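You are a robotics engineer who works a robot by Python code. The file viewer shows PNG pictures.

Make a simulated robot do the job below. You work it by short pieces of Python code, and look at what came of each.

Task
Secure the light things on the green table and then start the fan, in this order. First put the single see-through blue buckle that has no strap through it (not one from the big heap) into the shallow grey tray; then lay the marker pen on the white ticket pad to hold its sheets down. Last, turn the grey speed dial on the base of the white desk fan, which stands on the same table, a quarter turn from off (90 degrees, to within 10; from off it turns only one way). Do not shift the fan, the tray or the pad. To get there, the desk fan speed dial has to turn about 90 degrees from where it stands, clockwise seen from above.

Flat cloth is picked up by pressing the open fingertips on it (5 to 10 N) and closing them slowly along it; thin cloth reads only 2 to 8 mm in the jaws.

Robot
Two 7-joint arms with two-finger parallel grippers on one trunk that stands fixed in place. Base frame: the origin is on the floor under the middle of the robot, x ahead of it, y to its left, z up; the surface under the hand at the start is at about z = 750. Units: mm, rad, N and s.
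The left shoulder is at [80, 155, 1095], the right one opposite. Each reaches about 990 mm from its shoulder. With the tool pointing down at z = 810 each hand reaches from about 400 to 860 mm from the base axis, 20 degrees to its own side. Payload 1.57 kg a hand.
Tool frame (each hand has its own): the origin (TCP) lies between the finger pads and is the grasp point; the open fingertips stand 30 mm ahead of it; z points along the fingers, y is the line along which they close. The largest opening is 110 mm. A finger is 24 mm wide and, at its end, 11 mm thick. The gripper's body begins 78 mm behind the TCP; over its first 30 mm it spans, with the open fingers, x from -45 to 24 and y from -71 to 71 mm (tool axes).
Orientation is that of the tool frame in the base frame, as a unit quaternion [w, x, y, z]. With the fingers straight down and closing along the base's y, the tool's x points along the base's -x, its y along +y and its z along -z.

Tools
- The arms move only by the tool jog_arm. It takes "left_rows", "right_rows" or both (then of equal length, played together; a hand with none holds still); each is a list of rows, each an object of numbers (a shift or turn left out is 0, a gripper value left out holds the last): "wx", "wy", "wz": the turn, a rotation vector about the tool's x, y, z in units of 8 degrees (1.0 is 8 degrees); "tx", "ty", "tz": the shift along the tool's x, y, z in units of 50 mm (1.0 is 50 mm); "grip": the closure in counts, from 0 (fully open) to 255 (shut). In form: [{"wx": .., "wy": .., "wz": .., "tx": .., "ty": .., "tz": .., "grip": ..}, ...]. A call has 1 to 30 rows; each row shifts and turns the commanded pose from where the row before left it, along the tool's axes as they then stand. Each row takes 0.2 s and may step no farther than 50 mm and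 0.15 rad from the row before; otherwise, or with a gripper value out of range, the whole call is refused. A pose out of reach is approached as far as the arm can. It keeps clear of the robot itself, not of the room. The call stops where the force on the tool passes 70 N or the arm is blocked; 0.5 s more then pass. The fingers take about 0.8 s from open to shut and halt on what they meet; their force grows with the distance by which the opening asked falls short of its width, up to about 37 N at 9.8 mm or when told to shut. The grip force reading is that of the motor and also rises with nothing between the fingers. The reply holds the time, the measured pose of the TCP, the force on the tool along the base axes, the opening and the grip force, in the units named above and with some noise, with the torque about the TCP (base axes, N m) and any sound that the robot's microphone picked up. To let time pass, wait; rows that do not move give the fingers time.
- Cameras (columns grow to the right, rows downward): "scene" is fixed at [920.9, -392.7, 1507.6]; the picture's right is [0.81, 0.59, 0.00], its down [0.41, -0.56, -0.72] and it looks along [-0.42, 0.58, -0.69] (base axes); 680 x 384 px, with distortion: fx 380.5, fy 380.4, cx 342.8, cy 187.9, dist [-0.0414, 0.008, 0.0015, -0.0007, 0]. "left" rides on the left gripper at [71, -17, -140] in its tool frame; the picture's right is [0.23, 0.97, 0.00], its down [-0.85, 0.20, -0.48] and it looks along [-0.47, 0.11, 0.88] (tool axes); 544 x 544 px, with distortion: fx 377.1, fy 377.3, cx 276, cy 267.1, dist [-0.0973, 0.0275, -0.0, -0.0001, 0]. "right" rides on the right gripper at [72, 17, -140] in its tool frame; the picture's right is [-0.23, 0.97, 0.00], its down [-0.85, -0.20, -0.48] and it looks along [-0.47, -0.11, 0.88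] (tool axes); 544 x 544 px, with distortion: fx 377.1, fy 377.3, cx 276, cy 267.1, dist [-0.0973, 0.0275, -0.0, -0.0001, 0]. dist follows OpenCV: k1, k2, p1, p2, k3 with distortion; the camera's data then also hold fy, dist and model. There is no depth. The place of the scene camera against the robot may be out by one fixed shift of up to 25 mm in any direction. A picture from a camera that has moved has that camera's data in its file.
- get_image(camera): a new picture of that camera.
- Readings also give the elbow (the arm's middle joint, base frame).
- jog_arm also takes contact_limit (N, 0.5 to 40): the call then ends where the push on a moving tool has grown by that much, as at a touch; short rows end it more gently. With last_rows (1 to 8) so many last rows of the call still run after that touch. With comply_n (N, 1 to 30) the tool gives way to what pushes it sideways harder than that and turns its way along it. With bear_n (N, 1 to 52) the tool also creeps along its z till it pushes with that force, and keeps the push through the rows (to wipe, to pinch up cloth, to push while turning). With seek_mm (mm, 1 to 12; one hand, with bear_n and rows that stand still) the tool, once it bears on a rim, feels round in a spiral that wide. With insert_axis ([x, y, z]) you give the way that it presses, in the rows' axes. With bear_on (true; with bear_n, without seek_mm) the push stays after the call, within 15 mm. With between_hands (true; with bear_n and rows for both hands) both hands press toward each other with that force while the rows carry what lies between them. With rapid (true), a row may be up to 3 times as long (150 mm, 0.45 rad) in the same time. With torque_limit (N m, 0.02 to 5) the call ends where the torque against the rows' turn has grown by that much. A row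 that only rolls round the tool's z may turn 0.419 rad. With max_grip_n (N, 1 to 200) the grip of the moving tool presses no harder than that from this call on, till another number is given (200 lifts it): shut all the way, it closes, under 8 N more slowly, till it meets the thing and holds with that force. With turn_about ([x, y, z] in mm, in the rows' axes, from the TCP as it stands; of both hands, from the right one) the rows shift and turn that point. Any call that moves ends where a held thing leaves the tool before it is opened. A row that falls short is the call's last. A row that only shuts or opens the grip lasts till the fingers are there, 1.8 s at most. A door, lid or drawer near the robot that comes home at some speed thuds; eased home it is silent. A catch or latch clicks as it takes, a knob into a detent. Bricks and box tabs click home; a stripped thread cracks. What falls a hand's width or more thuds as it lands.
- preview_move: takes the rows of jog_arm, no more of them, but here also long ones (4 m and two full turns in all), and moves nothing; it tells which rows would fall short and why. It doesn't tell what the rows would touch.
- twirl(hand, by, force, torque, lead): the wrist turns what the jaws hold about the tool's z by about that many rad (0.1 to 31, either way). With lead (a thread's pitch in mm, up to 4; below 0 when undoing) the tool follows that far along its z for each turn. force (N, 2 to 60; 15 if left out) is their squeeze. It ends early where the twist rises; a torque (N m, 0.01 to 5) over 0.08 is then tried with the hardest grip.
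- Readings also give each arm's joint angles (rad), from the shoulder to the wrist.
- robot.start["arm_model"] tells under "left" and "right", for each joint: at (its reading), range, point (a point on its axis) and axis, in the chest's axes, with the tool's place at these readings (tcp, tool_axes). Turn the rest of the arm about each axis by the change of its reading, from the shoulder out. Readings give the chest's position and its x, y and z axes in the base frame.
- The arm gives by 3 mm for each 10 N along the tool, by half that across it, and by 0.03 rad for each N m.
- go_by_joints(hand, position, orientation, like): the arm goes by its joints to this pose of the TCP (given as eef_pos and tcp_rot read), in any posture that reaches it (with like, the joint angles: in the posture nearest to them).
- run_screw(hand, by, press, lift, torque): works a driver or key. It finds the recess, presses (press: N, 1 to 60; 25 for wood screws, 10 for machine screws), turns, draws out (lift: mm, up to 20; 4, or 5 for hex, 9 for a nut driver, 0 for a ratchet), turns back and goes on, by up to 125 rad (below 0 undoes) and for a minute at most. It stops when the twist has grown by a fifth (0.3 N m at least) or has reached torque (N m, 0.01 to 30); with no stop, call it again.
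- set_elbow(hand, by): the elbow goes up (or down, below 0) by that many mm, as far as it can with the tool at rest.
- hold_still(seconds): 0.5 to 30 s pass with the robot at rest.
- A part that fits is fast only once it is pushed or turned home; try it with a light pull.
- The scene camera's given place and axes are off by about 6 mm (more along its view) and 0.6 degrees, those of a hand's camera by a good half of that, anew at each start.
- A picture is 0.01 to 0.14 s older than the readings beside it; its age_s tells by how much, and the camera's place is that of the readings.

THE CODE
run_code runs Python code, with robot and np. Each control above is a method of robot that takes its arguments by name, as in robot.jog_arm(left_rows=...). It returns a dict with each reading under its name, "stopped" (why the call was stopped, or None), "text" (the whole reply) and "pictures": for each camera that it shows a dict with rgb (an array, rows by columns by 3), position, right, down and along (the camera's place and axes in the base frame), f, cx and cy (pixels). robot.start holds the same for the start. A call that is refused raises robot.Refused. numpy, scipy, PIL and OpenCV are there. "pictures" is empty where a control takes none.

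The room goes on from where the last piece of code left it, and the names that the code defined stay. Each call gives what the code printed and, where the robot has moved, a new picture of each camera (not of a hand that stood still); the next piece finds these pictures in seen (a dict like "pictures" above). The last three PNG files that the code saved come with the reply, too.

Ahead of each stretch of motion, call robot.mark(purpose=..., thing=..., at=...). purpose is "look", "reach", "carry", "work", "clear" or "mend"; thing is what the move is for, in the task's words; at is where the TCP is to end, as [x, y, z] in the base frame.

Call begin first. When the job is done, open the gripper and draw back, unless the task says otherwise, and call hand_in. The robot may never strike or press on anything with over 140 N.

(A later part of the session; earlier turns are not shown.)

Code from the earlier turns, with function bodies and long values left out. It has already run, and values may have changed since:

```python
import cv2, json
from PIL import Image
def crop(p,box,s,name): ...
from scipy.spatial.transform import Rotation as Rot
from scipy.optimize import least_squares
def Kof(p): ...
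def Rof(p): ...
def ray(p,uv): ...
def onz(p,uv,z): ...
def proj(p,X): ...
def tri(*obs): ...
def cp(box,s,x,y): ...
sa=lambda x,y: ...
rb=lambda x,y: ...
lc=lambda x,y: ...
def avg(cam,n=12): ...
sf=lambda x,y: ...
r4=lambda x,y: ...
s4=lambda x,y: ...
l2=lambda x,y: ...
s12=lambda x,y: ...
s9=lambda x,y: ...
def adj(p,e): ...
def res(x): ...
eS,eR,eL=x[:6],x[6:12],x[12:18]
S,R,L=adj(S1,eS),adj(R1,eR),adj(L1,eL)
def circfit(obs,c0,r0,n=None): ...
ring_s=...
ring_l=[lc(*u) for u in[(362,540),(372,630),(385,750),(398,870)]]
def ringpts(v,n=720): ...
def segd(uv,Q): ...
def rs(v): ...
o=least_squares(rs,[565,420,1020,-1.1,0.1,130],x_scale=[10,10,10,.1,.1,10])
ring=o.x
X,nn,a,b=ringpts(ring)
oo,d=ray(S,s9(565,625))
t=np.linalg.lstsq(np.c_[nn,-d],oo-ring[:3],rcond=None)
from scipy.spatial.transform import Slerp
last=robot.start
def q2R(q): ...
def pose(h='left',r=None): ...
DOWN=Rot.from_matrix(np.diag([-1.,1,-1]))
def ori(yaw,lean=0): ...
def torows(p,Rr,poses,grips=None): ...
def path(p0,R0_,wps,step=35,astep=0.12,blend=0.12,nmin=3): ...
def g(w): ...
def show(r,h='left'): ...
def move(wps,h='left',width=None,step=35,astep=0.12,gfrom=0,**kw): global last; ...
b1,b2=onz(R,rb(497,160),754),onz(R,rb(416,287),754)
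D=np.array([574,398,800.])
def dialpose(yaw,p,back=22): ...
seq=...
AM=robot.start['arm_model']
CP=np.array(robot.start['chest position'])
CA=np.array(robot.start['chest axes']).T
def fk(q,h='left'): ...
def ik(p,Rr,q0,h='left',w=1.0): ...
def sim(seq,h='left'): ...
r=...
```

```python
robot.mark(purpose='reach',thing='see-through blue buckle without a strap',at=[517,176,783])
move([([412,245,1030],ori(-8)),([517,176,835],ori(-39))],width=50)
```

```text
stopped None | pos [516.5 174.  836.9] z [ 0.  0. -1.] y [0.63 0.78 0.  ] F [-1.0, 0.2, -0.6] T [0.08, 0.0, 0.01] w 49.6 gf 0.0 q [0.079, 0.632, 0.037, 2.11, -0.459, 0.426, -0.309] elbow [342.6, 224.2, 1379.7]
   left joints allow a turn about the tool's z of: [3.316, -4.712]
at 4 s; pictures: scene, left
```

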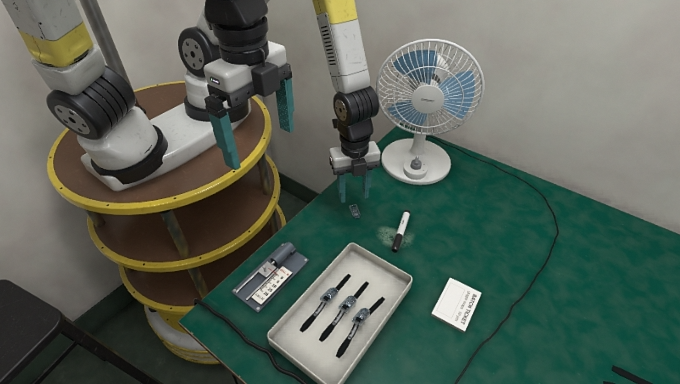

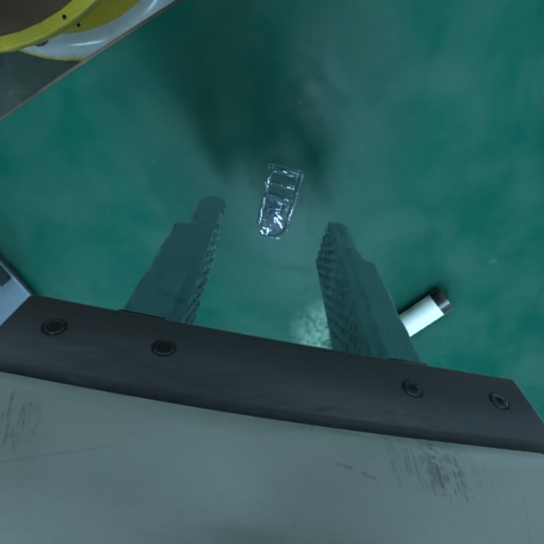

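```python
L2=avg('left',8);S2=avg('scene',8)
crop(L2,(180,140,380,300),6,'a.png');crop(S2,(310,80,420,230),7,'b.png')
def ortho(p,c,z,half,s,name,marks=()):
    n=int(2*half*s);u,v=np.meshgrid(np.arange(n),np.arange(n))
    X=np.stack([c[0]+(u/s-half),c[1]-(v/s-half),np.full(u.shape,z,float)],-1).reshape(-1,3)
    cc=(X-p['position'])@Rof(p).T;xn=cc[:,0]/cc[:,2];yn=cc[:,1]/cc[:,2];r2=xn**2+yn**2;k=p['dist'];f=1+k[0]*r2+k[1]*r2**2
    xd=xn*f+2*k[2]*xn*yn+k[3]*(r2+2*xn**2);yd=yn*f+k[2]*(r2+2*yn**2)+2*k[3]*xn*yn
    im=cv2.remap(p['rgb'],(xd*p['f']+p['cx']).reshape(n,n).astype(np.float32),(yd*p['fy']+p['cy']).reshape(n,n).astype(np.float32),cv2.INTER_CUBIC)
    for m in list(marks)+[c]: cv2.drawMarker(im,(int((m[0]-c[0]+half)*s),int((c[1]-m[1]+half)*s)),(255,0,0),cv2.MARKER_CROSS,12,1)
    Image.fromarray(im).save(name)
ortho(adj(L2,eL),(517,176),755,40,10,'c.png')
print(tri((adj(L2,eL),(281,201)),(S,sa(174,958)),(R,rb(458,222))), tri((adj(L2,eL),(447,301)),(S,sa(436,957)),(R,rb(672,513)),(L,l2(362,268))))
```

```text
(array([518.44, 175.63, 754.31]), [2.8, 1.9, 1.8]) (array([632.44, 252.16, 759.71]), [2.9, 1.2, 0.8, 2.2])
at 4 s; pictures: a.png, b.png, c.png
```

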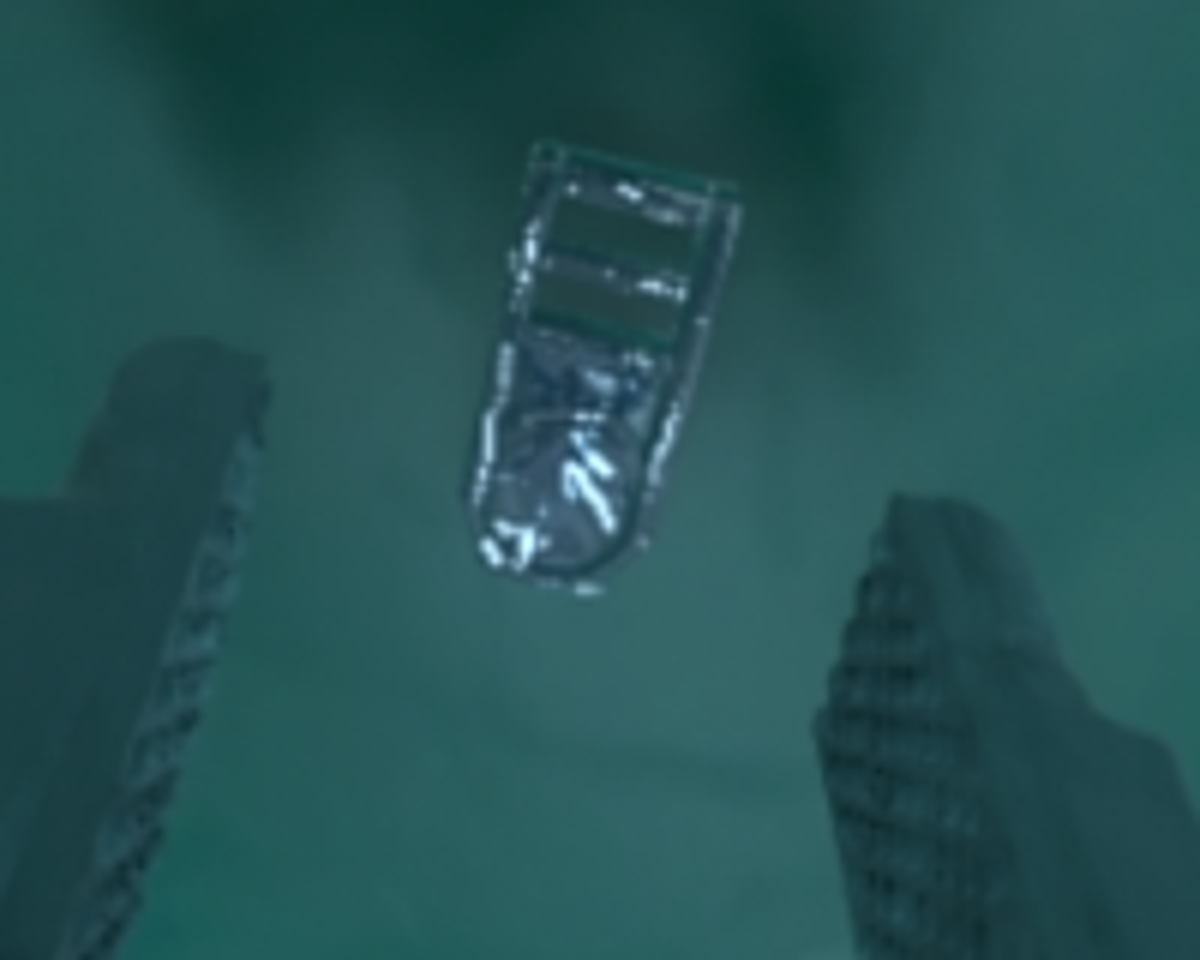

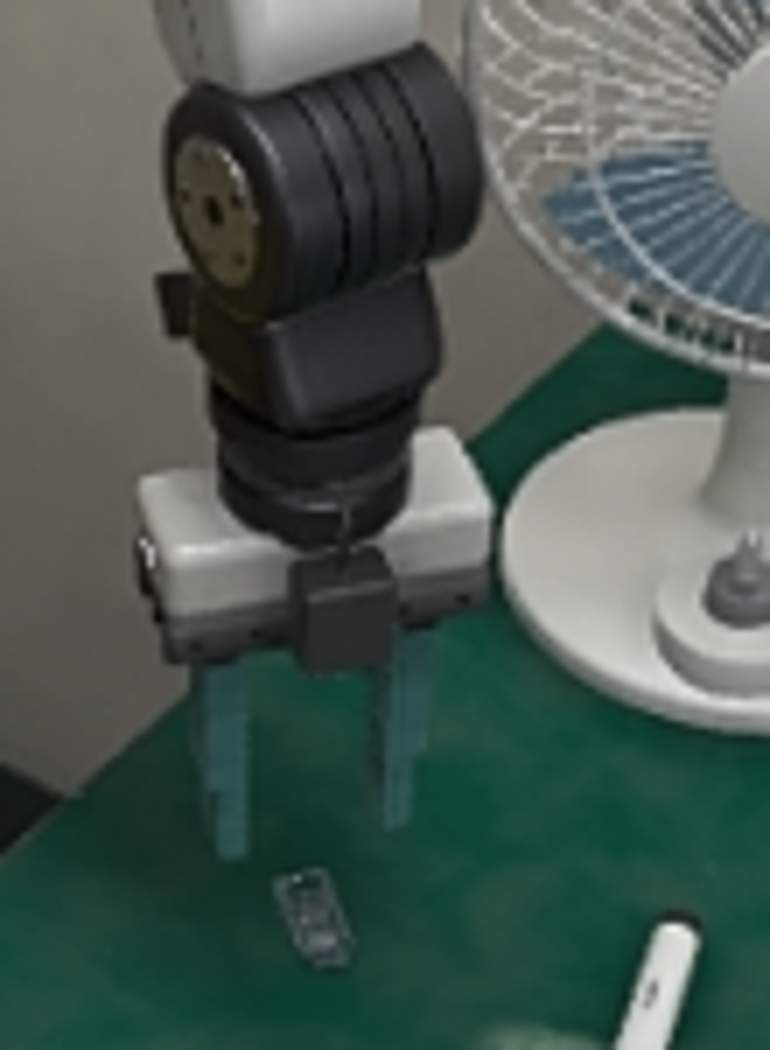

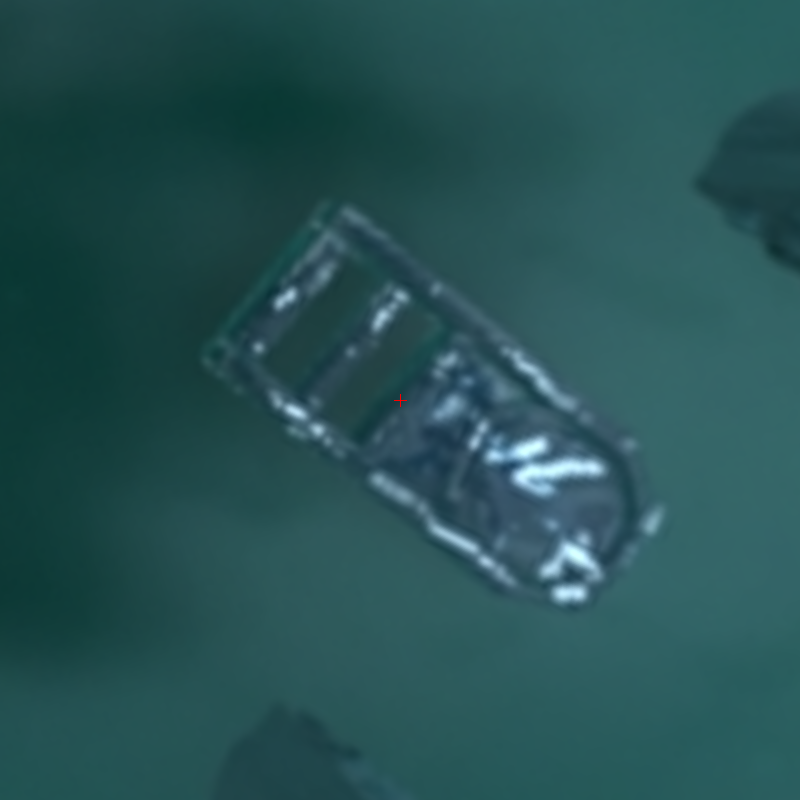

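```python
p,Rr=pose()
for c in (L2,adj(L2,eL)): print(proj(c,p+Rr.apply([[12,-24.8,30],[12,24.8,30],[-12,24.8,30]])))
print([cp((180,140),6,*u) for u in[(268,356),(893,493),(813,718)]])
move([([520.5,174,781.5],ori(-38.5))],step=12,contact_limit=5)
```

```text
[[229.85 197.91]
 [332.03 220.95]
 [317.96 263.94]]
[[228.11 195.5 ]
 [330.48 218.65]
 [316.43 261.8 ]]
[(224.25, 198.91666666666666), (328.41666666666663, 221.75), (315.08333333333337, 259.25)]
stopped None | pos [520.6 177.  779.3] z [ 0.   -0.01 -1.  ] y [ 0.62  0.78 -0.  ] F [-0.5, 0.0, 0.1] T [0.01, 0.02, 0.03] w 49.6 gf 0.1 q [0.065, 0.764, -0.014, 2.08, -0.489, 0.311, -0.279] elbow [378.3, 214.7, 1346.7]
   left joints allow a turn about the tool's z of: [3.316, -4.363]
at 6 s; pictures: scene, left
```

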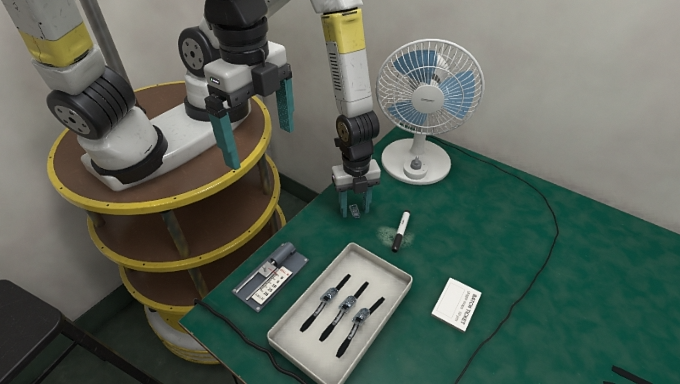

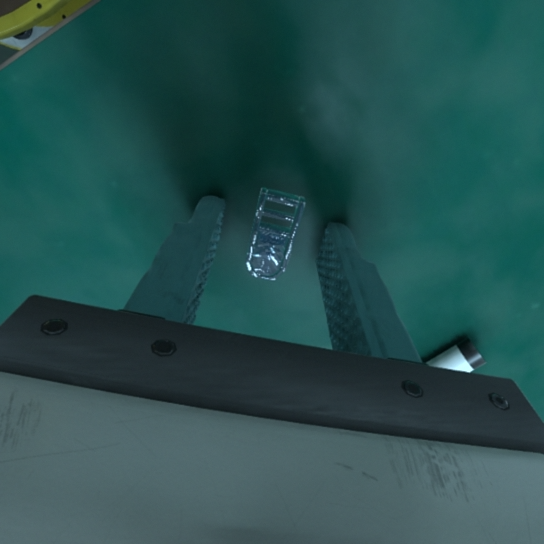

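```python
L3=avg('left',8)
crop(L3,(180,160,380,320),6,'a.png')
ortho(adj(L3,eL),(517,176),755,40,10,'c.png')
```

```text
at 6 s; pictures: a.png, c.png
```

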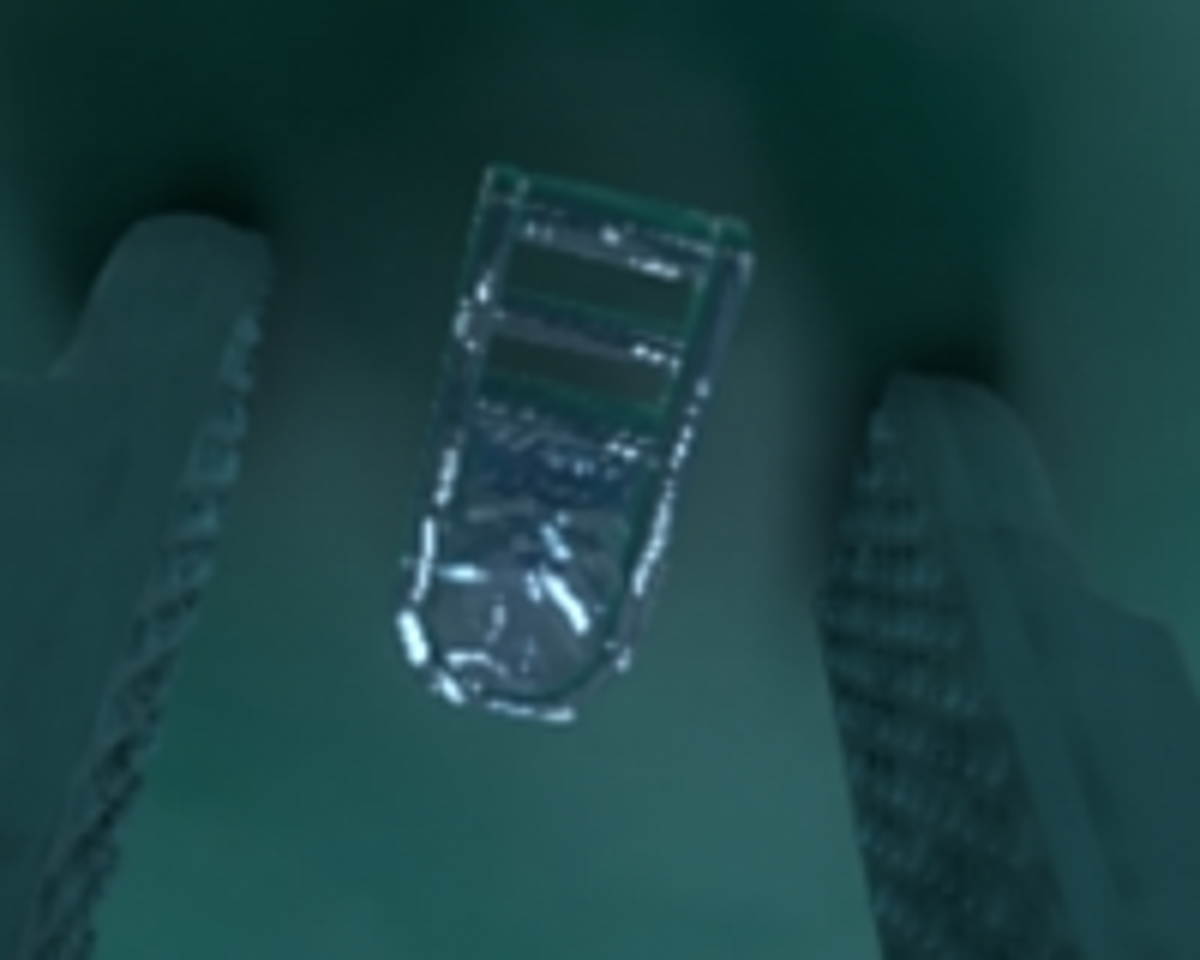

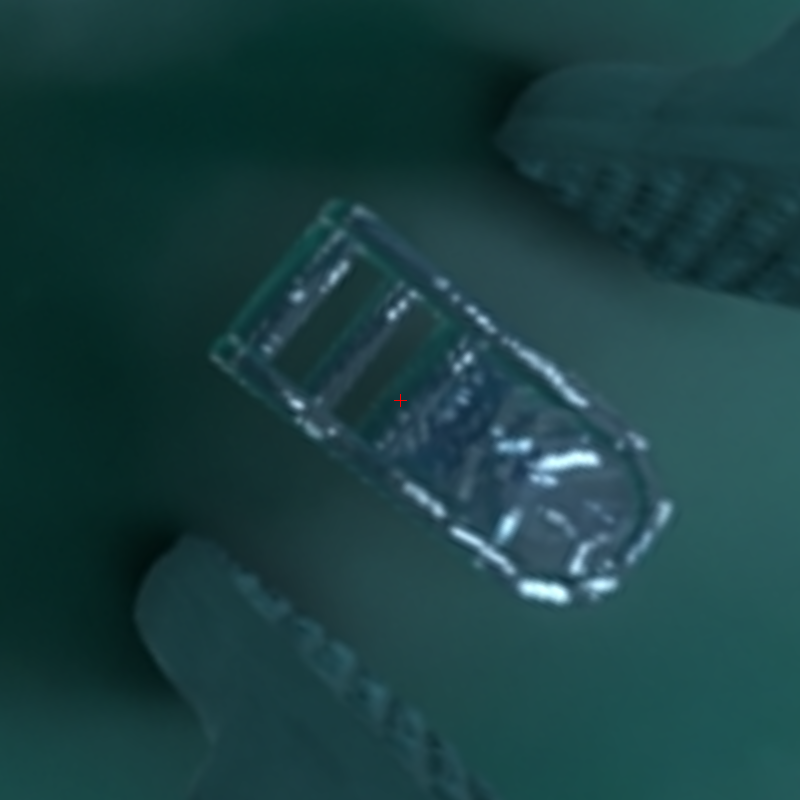

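```python
last=robot.jog_arm(left_rows=[{'grip':255}],max_grip_n=14);show(last)
if 14<last['left_gripper_width']<24:
    robot.mark(purpose='carry',thing='see-through blue buckle into the shallow grey tray',at=[690,26,783])
    move([([524,173,845],ori(-40)),([670,42,852],ori(-76)),([690,26,826],ori(-80))],step=30)
```

```text
stopped None | pos [520.6 177.3 779.7] z [-0.   -0.01 -1.  ] y [ 0.62  0.78 -0.01] F [-1.0, 0.7, 0.0] T [0.0, -0.01, -0.02] w 20.5 gf 11.0 q [0.068, 0.766, -0.009, 2.075, -0.485, 0.325, -0.284] elbow [378.2, 216.9, 1341.6]
   left joints allow a turn about the tool's z of: [3.316, -4.363]
stopped None | pos [690.3  25.1 826.3] z [ 0.  0. -1.] y [0.98 0.18 0.  ] F [-0.3, -0.2, -0.4] T [0.02, 0.02, -0.01] w 20.5 gf 11.0 q [-0.031, 1.018, 0.288, 1.384, -0.543, 0.864, -0.826] elbow [436.0, 163.6, 1269.7]
   left joints allow a turn about the tool's z of: [2.443, -2.793]
at 12 s; pictures: scene, left
```

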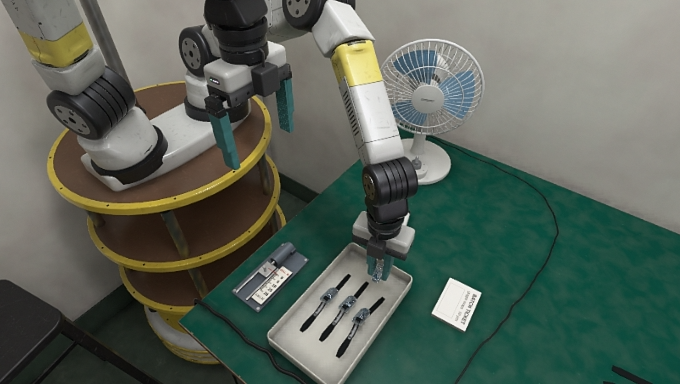

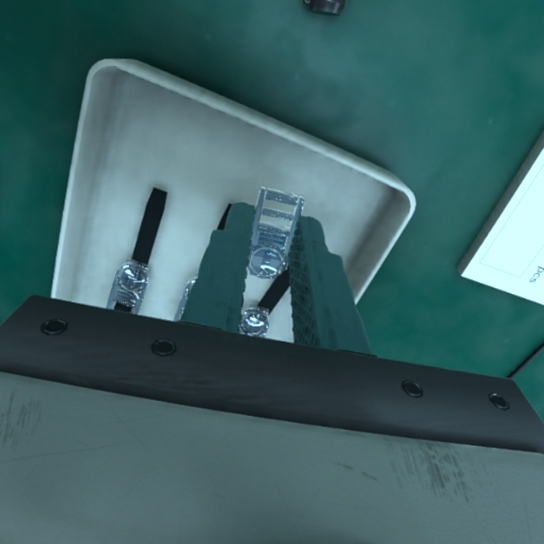

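```python
L4=avg('left',8);p,Rr=pose()
mk=p+Rr.apply([[21,-10,0],[21,10,0],[-27,-10,0],[-27,10,0],[12,28,0],[-12,28,0],[12,-28,0],[-12,-28,0]])
ortho(adj(L4,eL),(690,25),752,80,5,'a.png',mk);ortho(adj(L4,eL),(690,25),782,80,5,'b.png',mk)
print(tri((adj(L4,eL),(160,189)),(S,s4(518,338)),(R,r4(725,616))),tri((adj(L4,eL),(461,276)),(S,s4(845,494)),(R,r4(839,1041))))
```

```text
(array([622.71,   6.55, 752.97]), [2.8, 2.3, 0.6]) (array([818.02,  29.04, 757.04]), [2.4, 2.6, 0.7])
at 12 s; pictures: a.png, b.png
```

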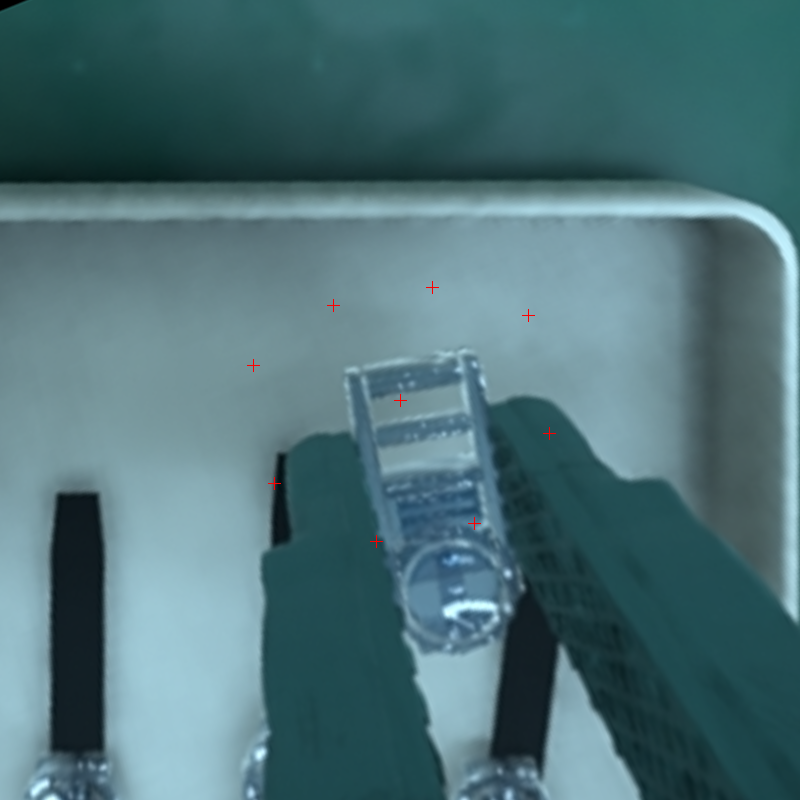

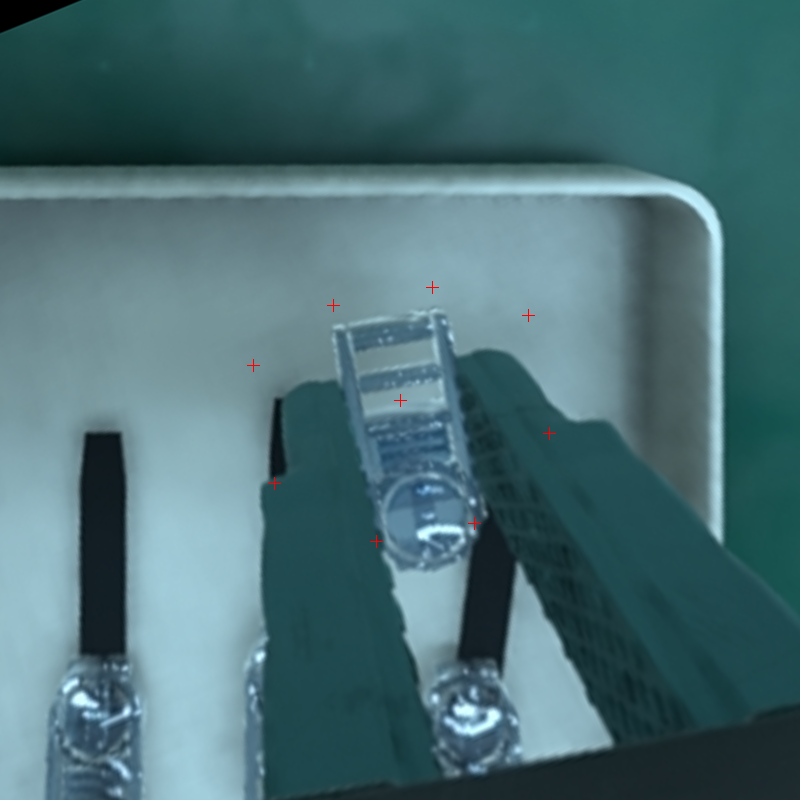

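```python
robot.mark(purpose='carry',thing='see-through blue buckle into the shallow grey tray',at=[696,30,782])
move([([696,30,782],ori(-80))],step=10,contact_limit=3)
```

```text
stopped stopped in row 7 (left hand): the force on the tool changed by as much as was asked; the commanded pose now lies on the row's line, as far along as the tool got | pos [695.2  30.3 784.6] z [-0.  0. -1.] y [ 0.99  0.17 -0.  ] F [-0.2, 0.4, -0.4] T [-0.01, 0.03, -0.01] w 20.5 gf 11.8 q [-0.024, 1.096, 0.269, 1.344, -0.56, 0.822, -0.84] elbow [448.1, 158.4, 1243.8]
   left joints allow a turn about the tool's z of: [2.443, -2.793]
   stopped in row 7 (left hand): the force on the tool changed by as much as was asked; the commanded pose now lies on the row's line, as far along as the tool got
at 15 s; pictures: scene, left
```

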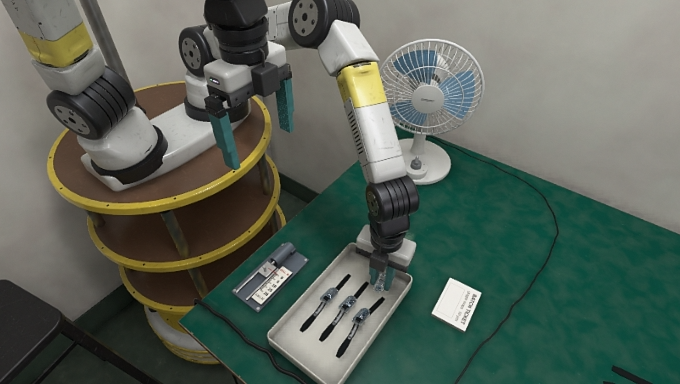

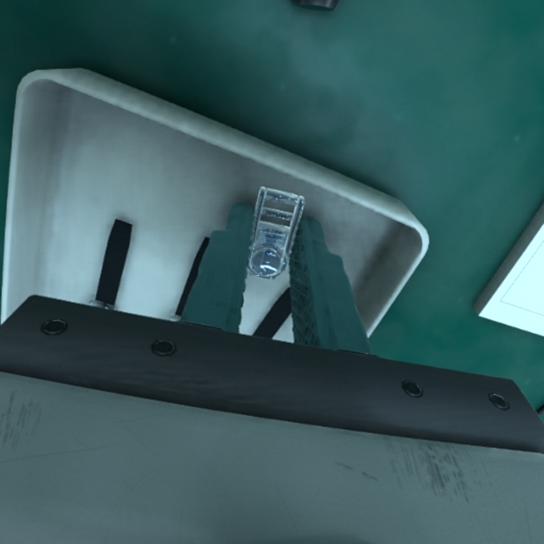

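```python
for ln in (10,15,20):
    s2=[([695,30,850],ori(-80)),([650,192,830],ori(-73,ln)),([650,192,783],ori(-73,ln)),([650,192,840],ori(-73,ln)),([848,85,835],ori(-55,ln)),([848,85,790],ori(-55,ln)),([835,95,850],ori(-55,ln))]
    print(ln,robot.preview_move(left_rows=torows(*pose(),s2))['text'])
    if ln==15: sim(s2)
```

```text
10 left hand would fall short: row 6 (row 6: the arm is stretched; short by 12.0 mm and 0.0 rad; another posture of the arm reaches the last pose)
15 every row is in reach
[695.  30. 850.] [-0.02  1.    0.3   1.35 -0.52  0.92 -0.86] 0.0 elb [ 430.  165. 1276.] wr [ 695.   30. 1093.]
[650. 192. 830.] [ 0.49  0.88  0.46  1.65 -0.41  0.65 -1.15] 0.0 elb [ 375.  327. 1291.] wr [ 632.  252. 1065.]
[650. 192. 783.] [ 0.48  0.97  0.42  1.63 -0.44  0.58 -1.15] 0.0 elb [ 392.  328. 1262.] wr [ 632.  252. 1018.]
[650. 192. 840.] [ 0.49  0.87  0.46  1.65 -0.4   0.66 -1.15] 0.0 elb [ 372.  326. 1297.] wr [ 632.  252. 1075.]
[848.  85. 835.] [ 0.08  1.36  0.37  0.57 -0.35  1.1  -0.86] 0.0 elb [ 471.  178. 1138.] wr [ 812.  137. 1070.]
[848.  85. 790.] [ 0.08  1.44  0.37  0.52 -0.35  1.06 -0.88] 0.0 elb [ 474.  174. 1106.] wr [ 812.  137. 1025.]
[835.  95. 850.] [ 0.11  1.26  0.37  0.73 -0.35  1.04 -0.84] 0.0 elb [ 464.  198. 1173.] wr [ 799.  147. 1085.]
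20 every row is in reach
at 15 s; pictures: scene
```

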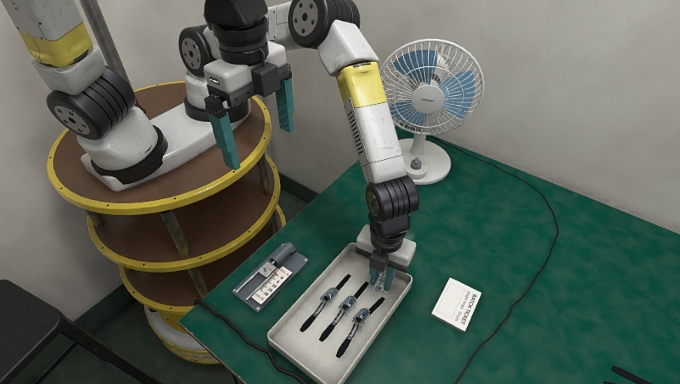

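```python
cmd=pose()
def move(wps,h='left',width=None,step=35,astep=0.12,gfrom=0,**kw):
    global last,cmd
    p,Rr=cmd;ps=path(p,Rr,wps,step,astep)
    gr=None if width is None else [g(width) if i>=gfrom else None for i in range(len(ps))]
    last=robot.jog_arm(**{h+'_rows':torows(p,Rr,ps,gr)},**kw);show(last,h)
    cmd=pose(h) if last['stopped'] else (np.array(wps[-1][0],float),wps[-1][1]);return last
robot.mark(purpose='clear',thing='see-through blue buckle in the shallow grey tray',at=[695,30,785])
last=robot.jog_arm(left_rows=[{'grip':g(34)}]);show(last)
robot.mark(purpose='reach',thing='marker pen',at=[650,192,783])
move([([695,30,850],ori(-80)),([665,150,850],ori(-75,12)),([648,198,825],ori(-73,17))],width=48,gfrom=4,step=30)
```

```text
stopped None | pos [696.1  29.1 784.4] z [-0.  0. -1.] y [ 0.99  0.17 -0.  ] F [-0.3, -0.9, -0.3] T [0.02, -0.03, -0.02] w 33.5 gf 0.0 q [-0.024, 1.098, 0.271, 1.34, -0.56, 0.824, -0.84] elbow [448.1, 158.4, 1243.8]
   left joints allow a turn about the tool's z of: [2.443, -2.793]
stopped None | pos [647.7 199.5 822.1] z [ 0.09 -0.28 -0.95] y [0.96 0.3  0.  ] F [0.0, 0.7, -0.2] T [0.01, 0.02, 0.01] w 47.5 gf 0.1 q [0.536, 0.894, 0.473, 1.665, -0.384, 0.611, -1.204] elbow [370.8, 338.9, 1284.2]
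   left joints allow a turn about the tool's z of: [2.269, -5.236]
at 19 s; pictures: scene, left
```

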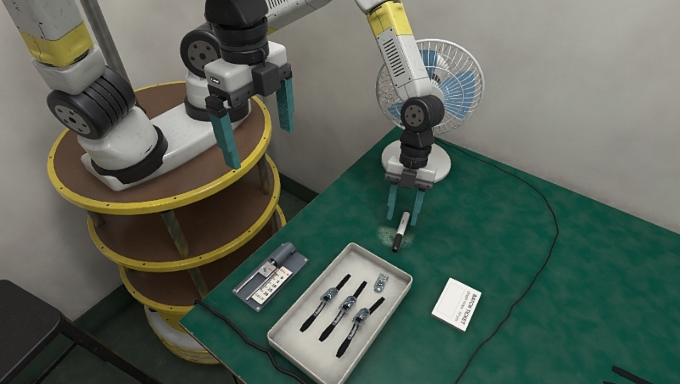

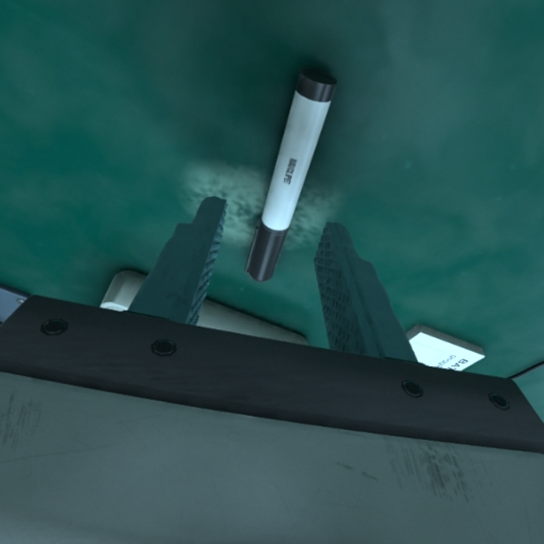

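```python
L5=avg('left',8);A5=adj(L5,eL)
ortho(A5,(651.5,187),759,85,6,'a.png');crop(L5,(220,180,320,300),8,'b.png')
print(tri((A5,(419,331)),(S,s4(921,351)),(R,r4(1041,990))),tri((A5,(485,356)),(S,s4(1048,411))))
```

```text
(array([814.38, 126.68, 753.5 ]), [4.6, 6.0, 8.3]) (array([885.49, 138.28, 755.58]), [1.6, 1.6])
at 19 s; pictures: a.png, b.png
```

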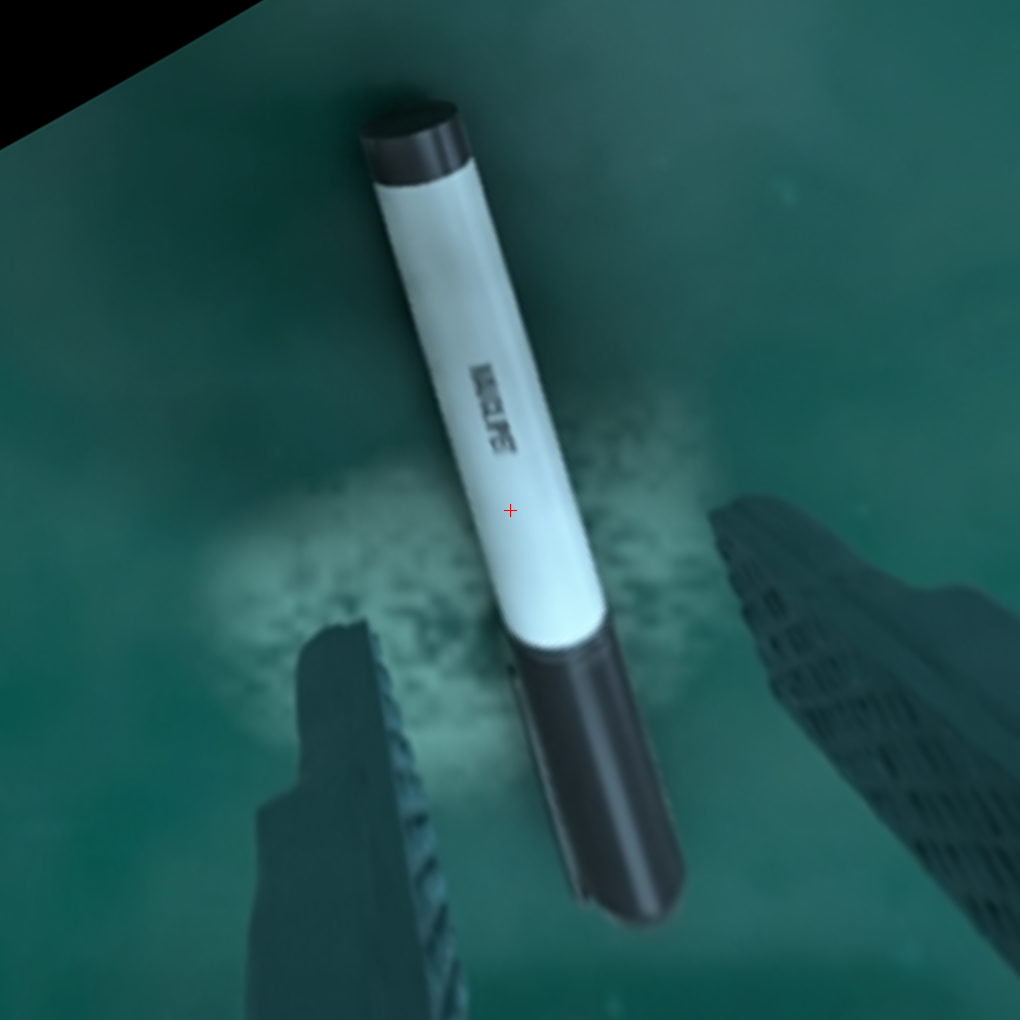

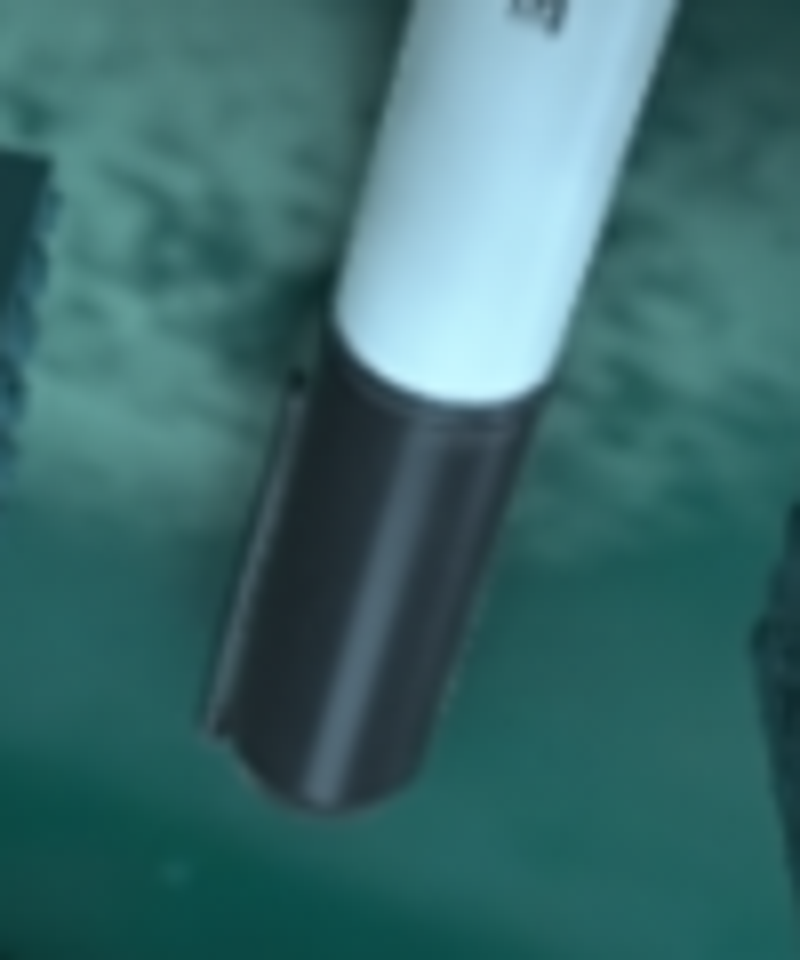

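```python
robot.mark(purpose='reach',thing='marker pen',at=[651.5,195,783])
move([([651.5,195,783],ori(-73.6,17))],step=12,contact_limit=4)
if not last['stopped']:
    last=robot.jog_arm(left_rows=[{'grip':255}],max_grip_n=18);show(last);pen_grip=pose()
    if 13<last['left_gripper_width']<21:
        robot.mark(purpose='carry',thing='marker pen onto the white ticket pad',at=[848,87,792])
        move([([655,193,830],ori(-73,17)),([810,108,840],ori(-61,17)),([846,88,820],ori(-58,17))],step=30)
```

```text
stopped stopped in row 6 (left hand): the force on the tool changed by as much as was asked; the commanded pose now lies on the row's line, as far along as the tool got | pos [651.2 194.8 781.9] z [ 0.09 -0.29 -0.95] y [0.96 0.28 0.  ] F [-0.1, 0.7, 0.9] T [0.0, -0.01, 0.0] w 47.5 gf 0.1 q [0.518, 0.974, 0.443, 1.634, -0.408, 0.567, -1.211] elbow [388.5, 339.1, 1257.4]
   left joints allow a turn about the tool's z of: [2.269, -5.236]
   stopped in row 6 (left hand): the force on the tool changed by as much as was asked; the commanded pose now lies on the row's line, as far along as the tool got
at 21 s; pictures: scene, left
```

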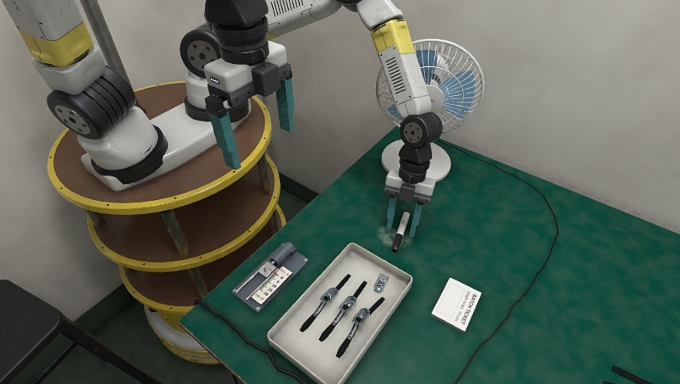

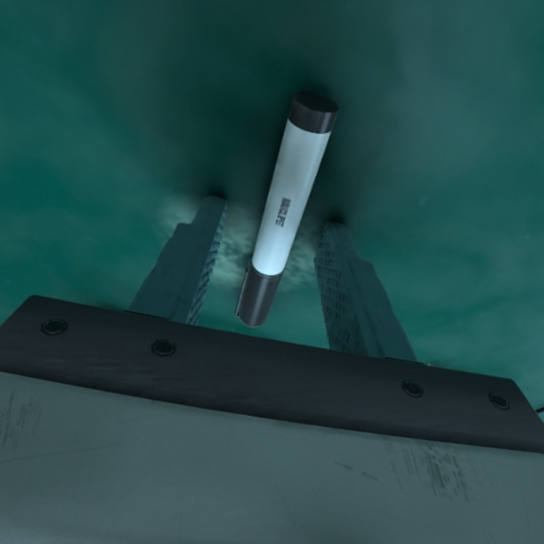

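```python
tgt=(cmd[0]+[0,0,1.5],cmd[1])
last=robot.jog_arm(left_rows=torows(*cmd,[tgt],[255])+[{'grip':255}]*4,max_grip_n=18);cmd=tgt;show(last);pen_grip=pose()
if 13<last['left_gripper_width']<21 and last['left_grip_force']>8:
    robot.mark(purpose='carry',thing='marker pen onto the white ticket pad',at=[848,87,792])
    move([([655,193,830],ori(-73,17)),([810,108,840],ori(-61,17)),([846,88,820],ori(-58,17))],step=30)
```

```text
stopped None | pos [650.9 195.9 782.8] z [ 0.09 -0.29 -0.95] y [0.96 0.29 0.  ] F [-0.1, -0.2, 0.3] T [0.0, -0.02, 0.01] w 17.4 gf 0.7 q [0.517, 0.97, 0.443, 1.635, -0.41, 0.565, -1.21] elbow [387.7, 339.8, 1257.8]
   left joints allow a turn about the tool's z of: [2.269, -5.236]
at 23 s; pictures: scene, left
```

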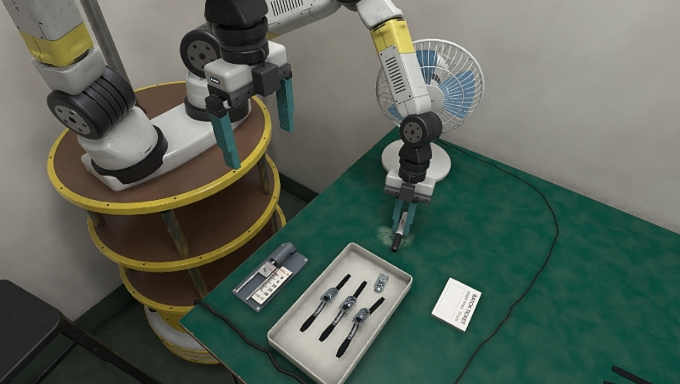

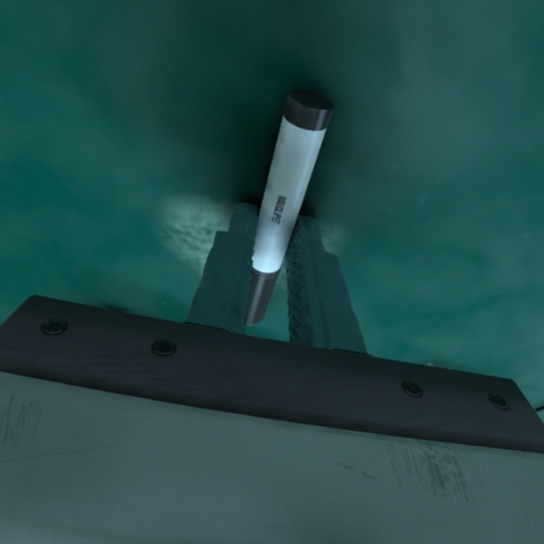

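```python
last=robot.hold_still(seconds=0.5);show(last);pen_grip=pose()
if 13<last['left_gripper_width']<21 and last['left_grip_force']>8:
    robot.mark(purpose='carry',thing='marker pen onto the white ticket pad',at=[848,87,792])
    move([([655,193,830],ori(-73,17)),([810,108,840],ori(-61,17)),([846,88,820],ori(-58,17))],step=30)
```

```text
stopped None | pos [650.8 196.9 782.8] z [ 0.09 -0.29 -0.95] y [0.96 0.28 0.  ] F [0.4, 0.6, 0.9] T [0.0, 0.01, 0.04] w 15.8 gf 18.4 q [0.518, 0.972, 0.445, 1.634, -0.408, 0.569, -1.211] elbow [385.9, 340.0, 1260.2]
stopped None | pos [845.5  88.7 821. ] z [ 0.16 -0.24 -0.96] y [0.85 0.53 0.  ] F [0.4, 1.1, 0.2] T [0.0, -0.02, 0.03] w 15.8 gf 18.2 q [0.11, 1.337, 0.375, 0.654, -0.318, 1.026, -0.925] elbow [468.5, 194.1, 1145.9]
   left joints allow a turn about the tool's z of: [2.269, -4.189]
at 27 s; pictures: scene, left
```

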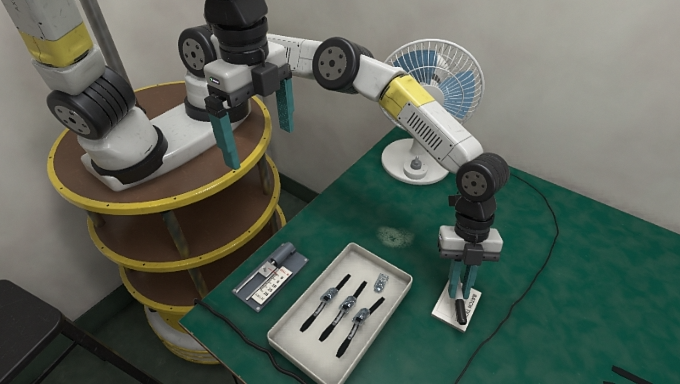

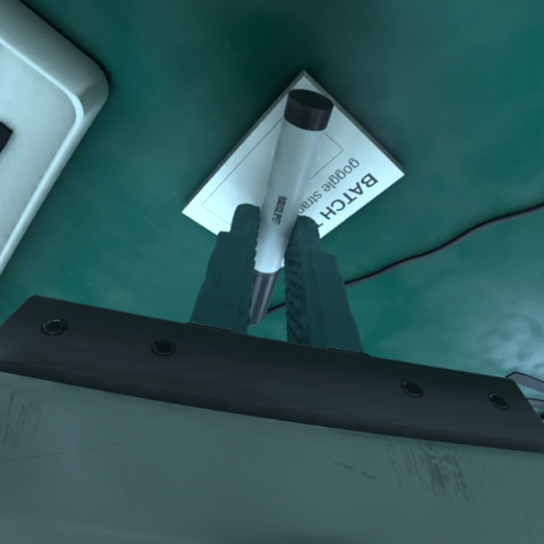

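```python
L6=avg('left',8);A6=adj(L6,eL);p,Rr=pose()
loc=pen_grip[1].inv().apply(np.array([[634.8,252.3,759],[672.8,123.3,759]])-pen_grip[0]);loc[:,1]=0
ends=p+Rr.apply(loc);print(ends,ends.mean(0))
for a_,b_ in (((182,211),(845,494)),((304,76),(921,351)),((405,175),(1048,411))): print(tri((A6,a_),(S,s4(*b_))),onz(A6,a_,758))
ortho(A6,(851,81),758,85,5,'a.png',ends)
```

```text
[[814.69 137.67 797.68]
 [886.4   23.91 796.57]] [850.54  80.79 797.12]
(array([818.88,  27.26, 757.11]), [2.3, 2.3]) [820.92  28.54 758.  ]
(array([813.18, 131.38, 757.08]), [1.9, 1.9]) [814.83 132.22 758.  ]
(array([886.12, 136.25, 758.65]), [2.0, 2.0]) [888.55 137.1  758.  ]
at 27 s; pictures: a.png
```

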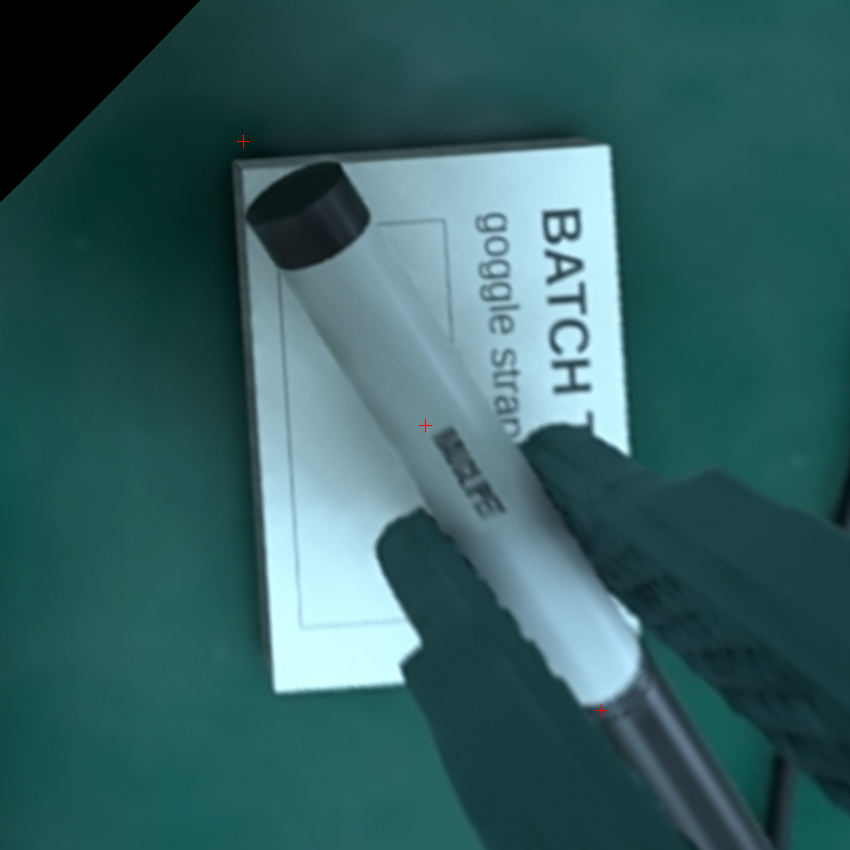

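```python
robot.mark(purpose='carry',thing='marker pen onto the white ticket pad',at=[849,90,791])
move([([849.5,90,788],ori(-58,17))],step=7,contact_limit=3)
```

```text
stopped stopped in row 7 (left hand): the force on the tool changed by as much as was asked; the commanded pose now lies on the row's line, as far along as the tool got | pos [849.8  91.5 792.7] z [ 0.16 -0.24 -0.96] y [0.85 0.53 0.  ] F [-0.1, 1.1, 1.4] T [-0.01, -0.04, 0.0] w 15.8 gf 18.2 q [0.11, 1.401, 0.374, 0.595, -0.316, 1.018, -0.948] elbow [472.3, 188.1, 1120.1]
   left joints allow a turn about the tool's z of: [2.094, -4.189]
   stopped in row 7 (left hand): the force on the tool changed by as much as was asked; the commanded pose now lies on the row's line, as far along as the tool got
at 29 s; pictures: scene, left
```

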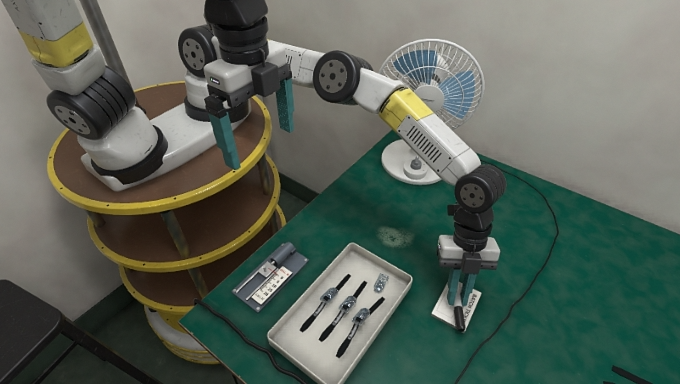

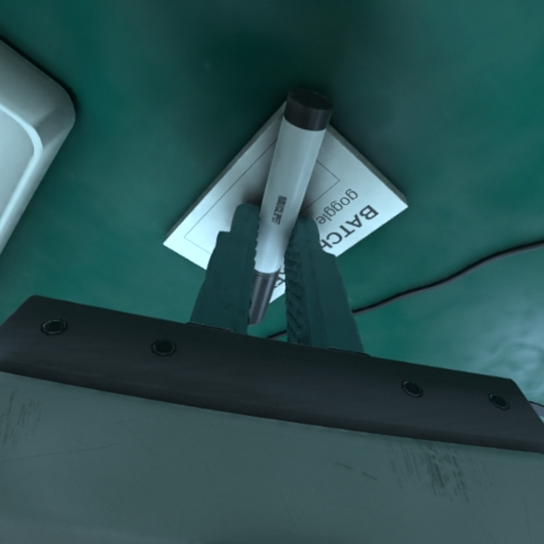

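```python
robot.mark(purpose='clear',thing='marker pen on the white ticket pad',at=[850,91,793])
last=robot.jog_arm(left_rows=[{'grip':g(42)}]);show(last)
wps=[([845,94,845],ori(-58,17)),([745,185,865],ori(-58,-22)),dialpose(-57,23,100)]
s2=wps+[dialpose(-50,20),dialpose(-80,20),dialpose(-110,20),dialpose(-140,20),dialpose(-140,20,90)]
print(robot.preview_move(left_rows=torows(*cmd,s2))['text']);sim(s2)
```

```text
stopped None | pos [849.5  91.7 792.5] z [ 0.16 -0.24 -0.96] y [0.85 0.53 0.  ] F [-0.6, 0.2, 0.9] T [-0.01, 0.01, -0.03] w 41.8 gf 0.1 q [0.11, 1.401, 0.374, 0.595, -0.316, 1.019, -0.948] elbow [472.3, 188.1, 1120.1]
   left joints allow a turn about the tool's z of: [2.094, -4.189]
every row is in reach
[845.  94. 845.] [ 0.11  1.32  0.38  0.63 -0.31  1.07 -0.94] 0.0 elb [ 468.  194. 1153.] wr [ 807.  154. 1077.]
[745. 185. 865.] [-0.03  1.22  0.09  0.77 -0.55  1.44 -0.76] 0.0 elb [ 462.  155. 1193.] wr [ 793.  108. 1090.]
[624.13 320.8  839.07] [-0.09  1.34 -0.22  1.01 -0.82  1.65 -0.65] 0.0 elb [ 470.  135. 1149.] wr [746. 133. 934.]
[587.29 382.16 807.52] [ 0.01  1.4  -0.25  1.   -0.8   1.65 -0.62] 0.0 elb [ 473.  173. 1121.] wr [734. 207. 891.]
[577.59 377.64 807.52] [-0.16  1.22 -0.31  1.59 -1.18  1.21 -0.4 ] 0.0 elb [ 458.  121. 1201.] wr [617. 153. 891.]
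[566.93 378.57 807.52] [-0.27  1.16 -0.41  2.03 -1.86  1.01  0.07] 0.0 elb [ 445.   93. 1230.] wr [489. 164. 891.]
[558.16 384.71 807.52] [-0.15  1.18 -0.52  2.3  -2.68  1.31  0.44] 0.0 elb [ 454.  136. 1218.] wr [383. 238. 891.]
[509.21 343.64 830.78] [-0.23  1.15 -0.47  2.49 -2.6   1.43  0.48] 0.0 elb [ 446.  108. 1233.] wr [334. 197. 914.]
at 30 s; pictures: scene, left
```

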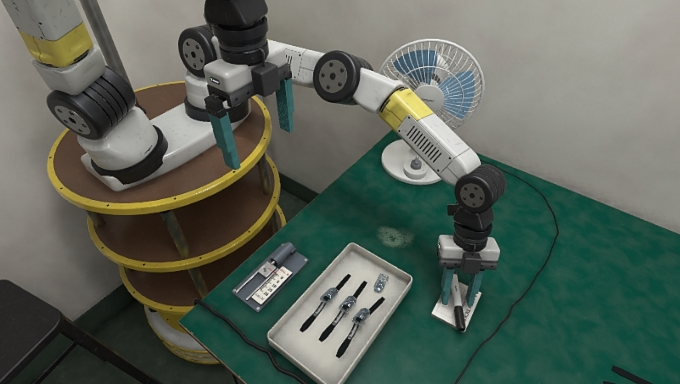

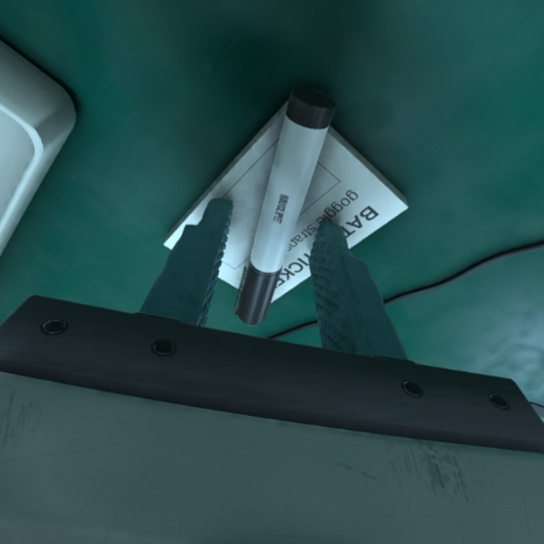

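```python
robot.mark(purpose='reach',thing='grey speed dial of the desk fan',at=[587,382,807])
move([([845,94,845],ori(-58,17)),([745,185,868],ori(-58,-22)),dialpose(-57,25,115)],width=56,gfrom=4,step=30)
```

```text
stopped None | pos [629.7 308.8 846.7] z [-0.49  0.76 -0.42] y [ 0.84  0.54 -0.  ] F [-0.1, -0.7, -0.6] T [0.02, 0.0, -0.02] w 56.0 gf 0.1 q [-0.117, 1.312, -0.22, 1.035, -0.789, 1.637, -0.653] elbow [464.9, 131.1, 1164.0]
   left joints allow a turn about the tool's z of: [2.443, -2.967]
at 34 s; pictures: scene, left
```

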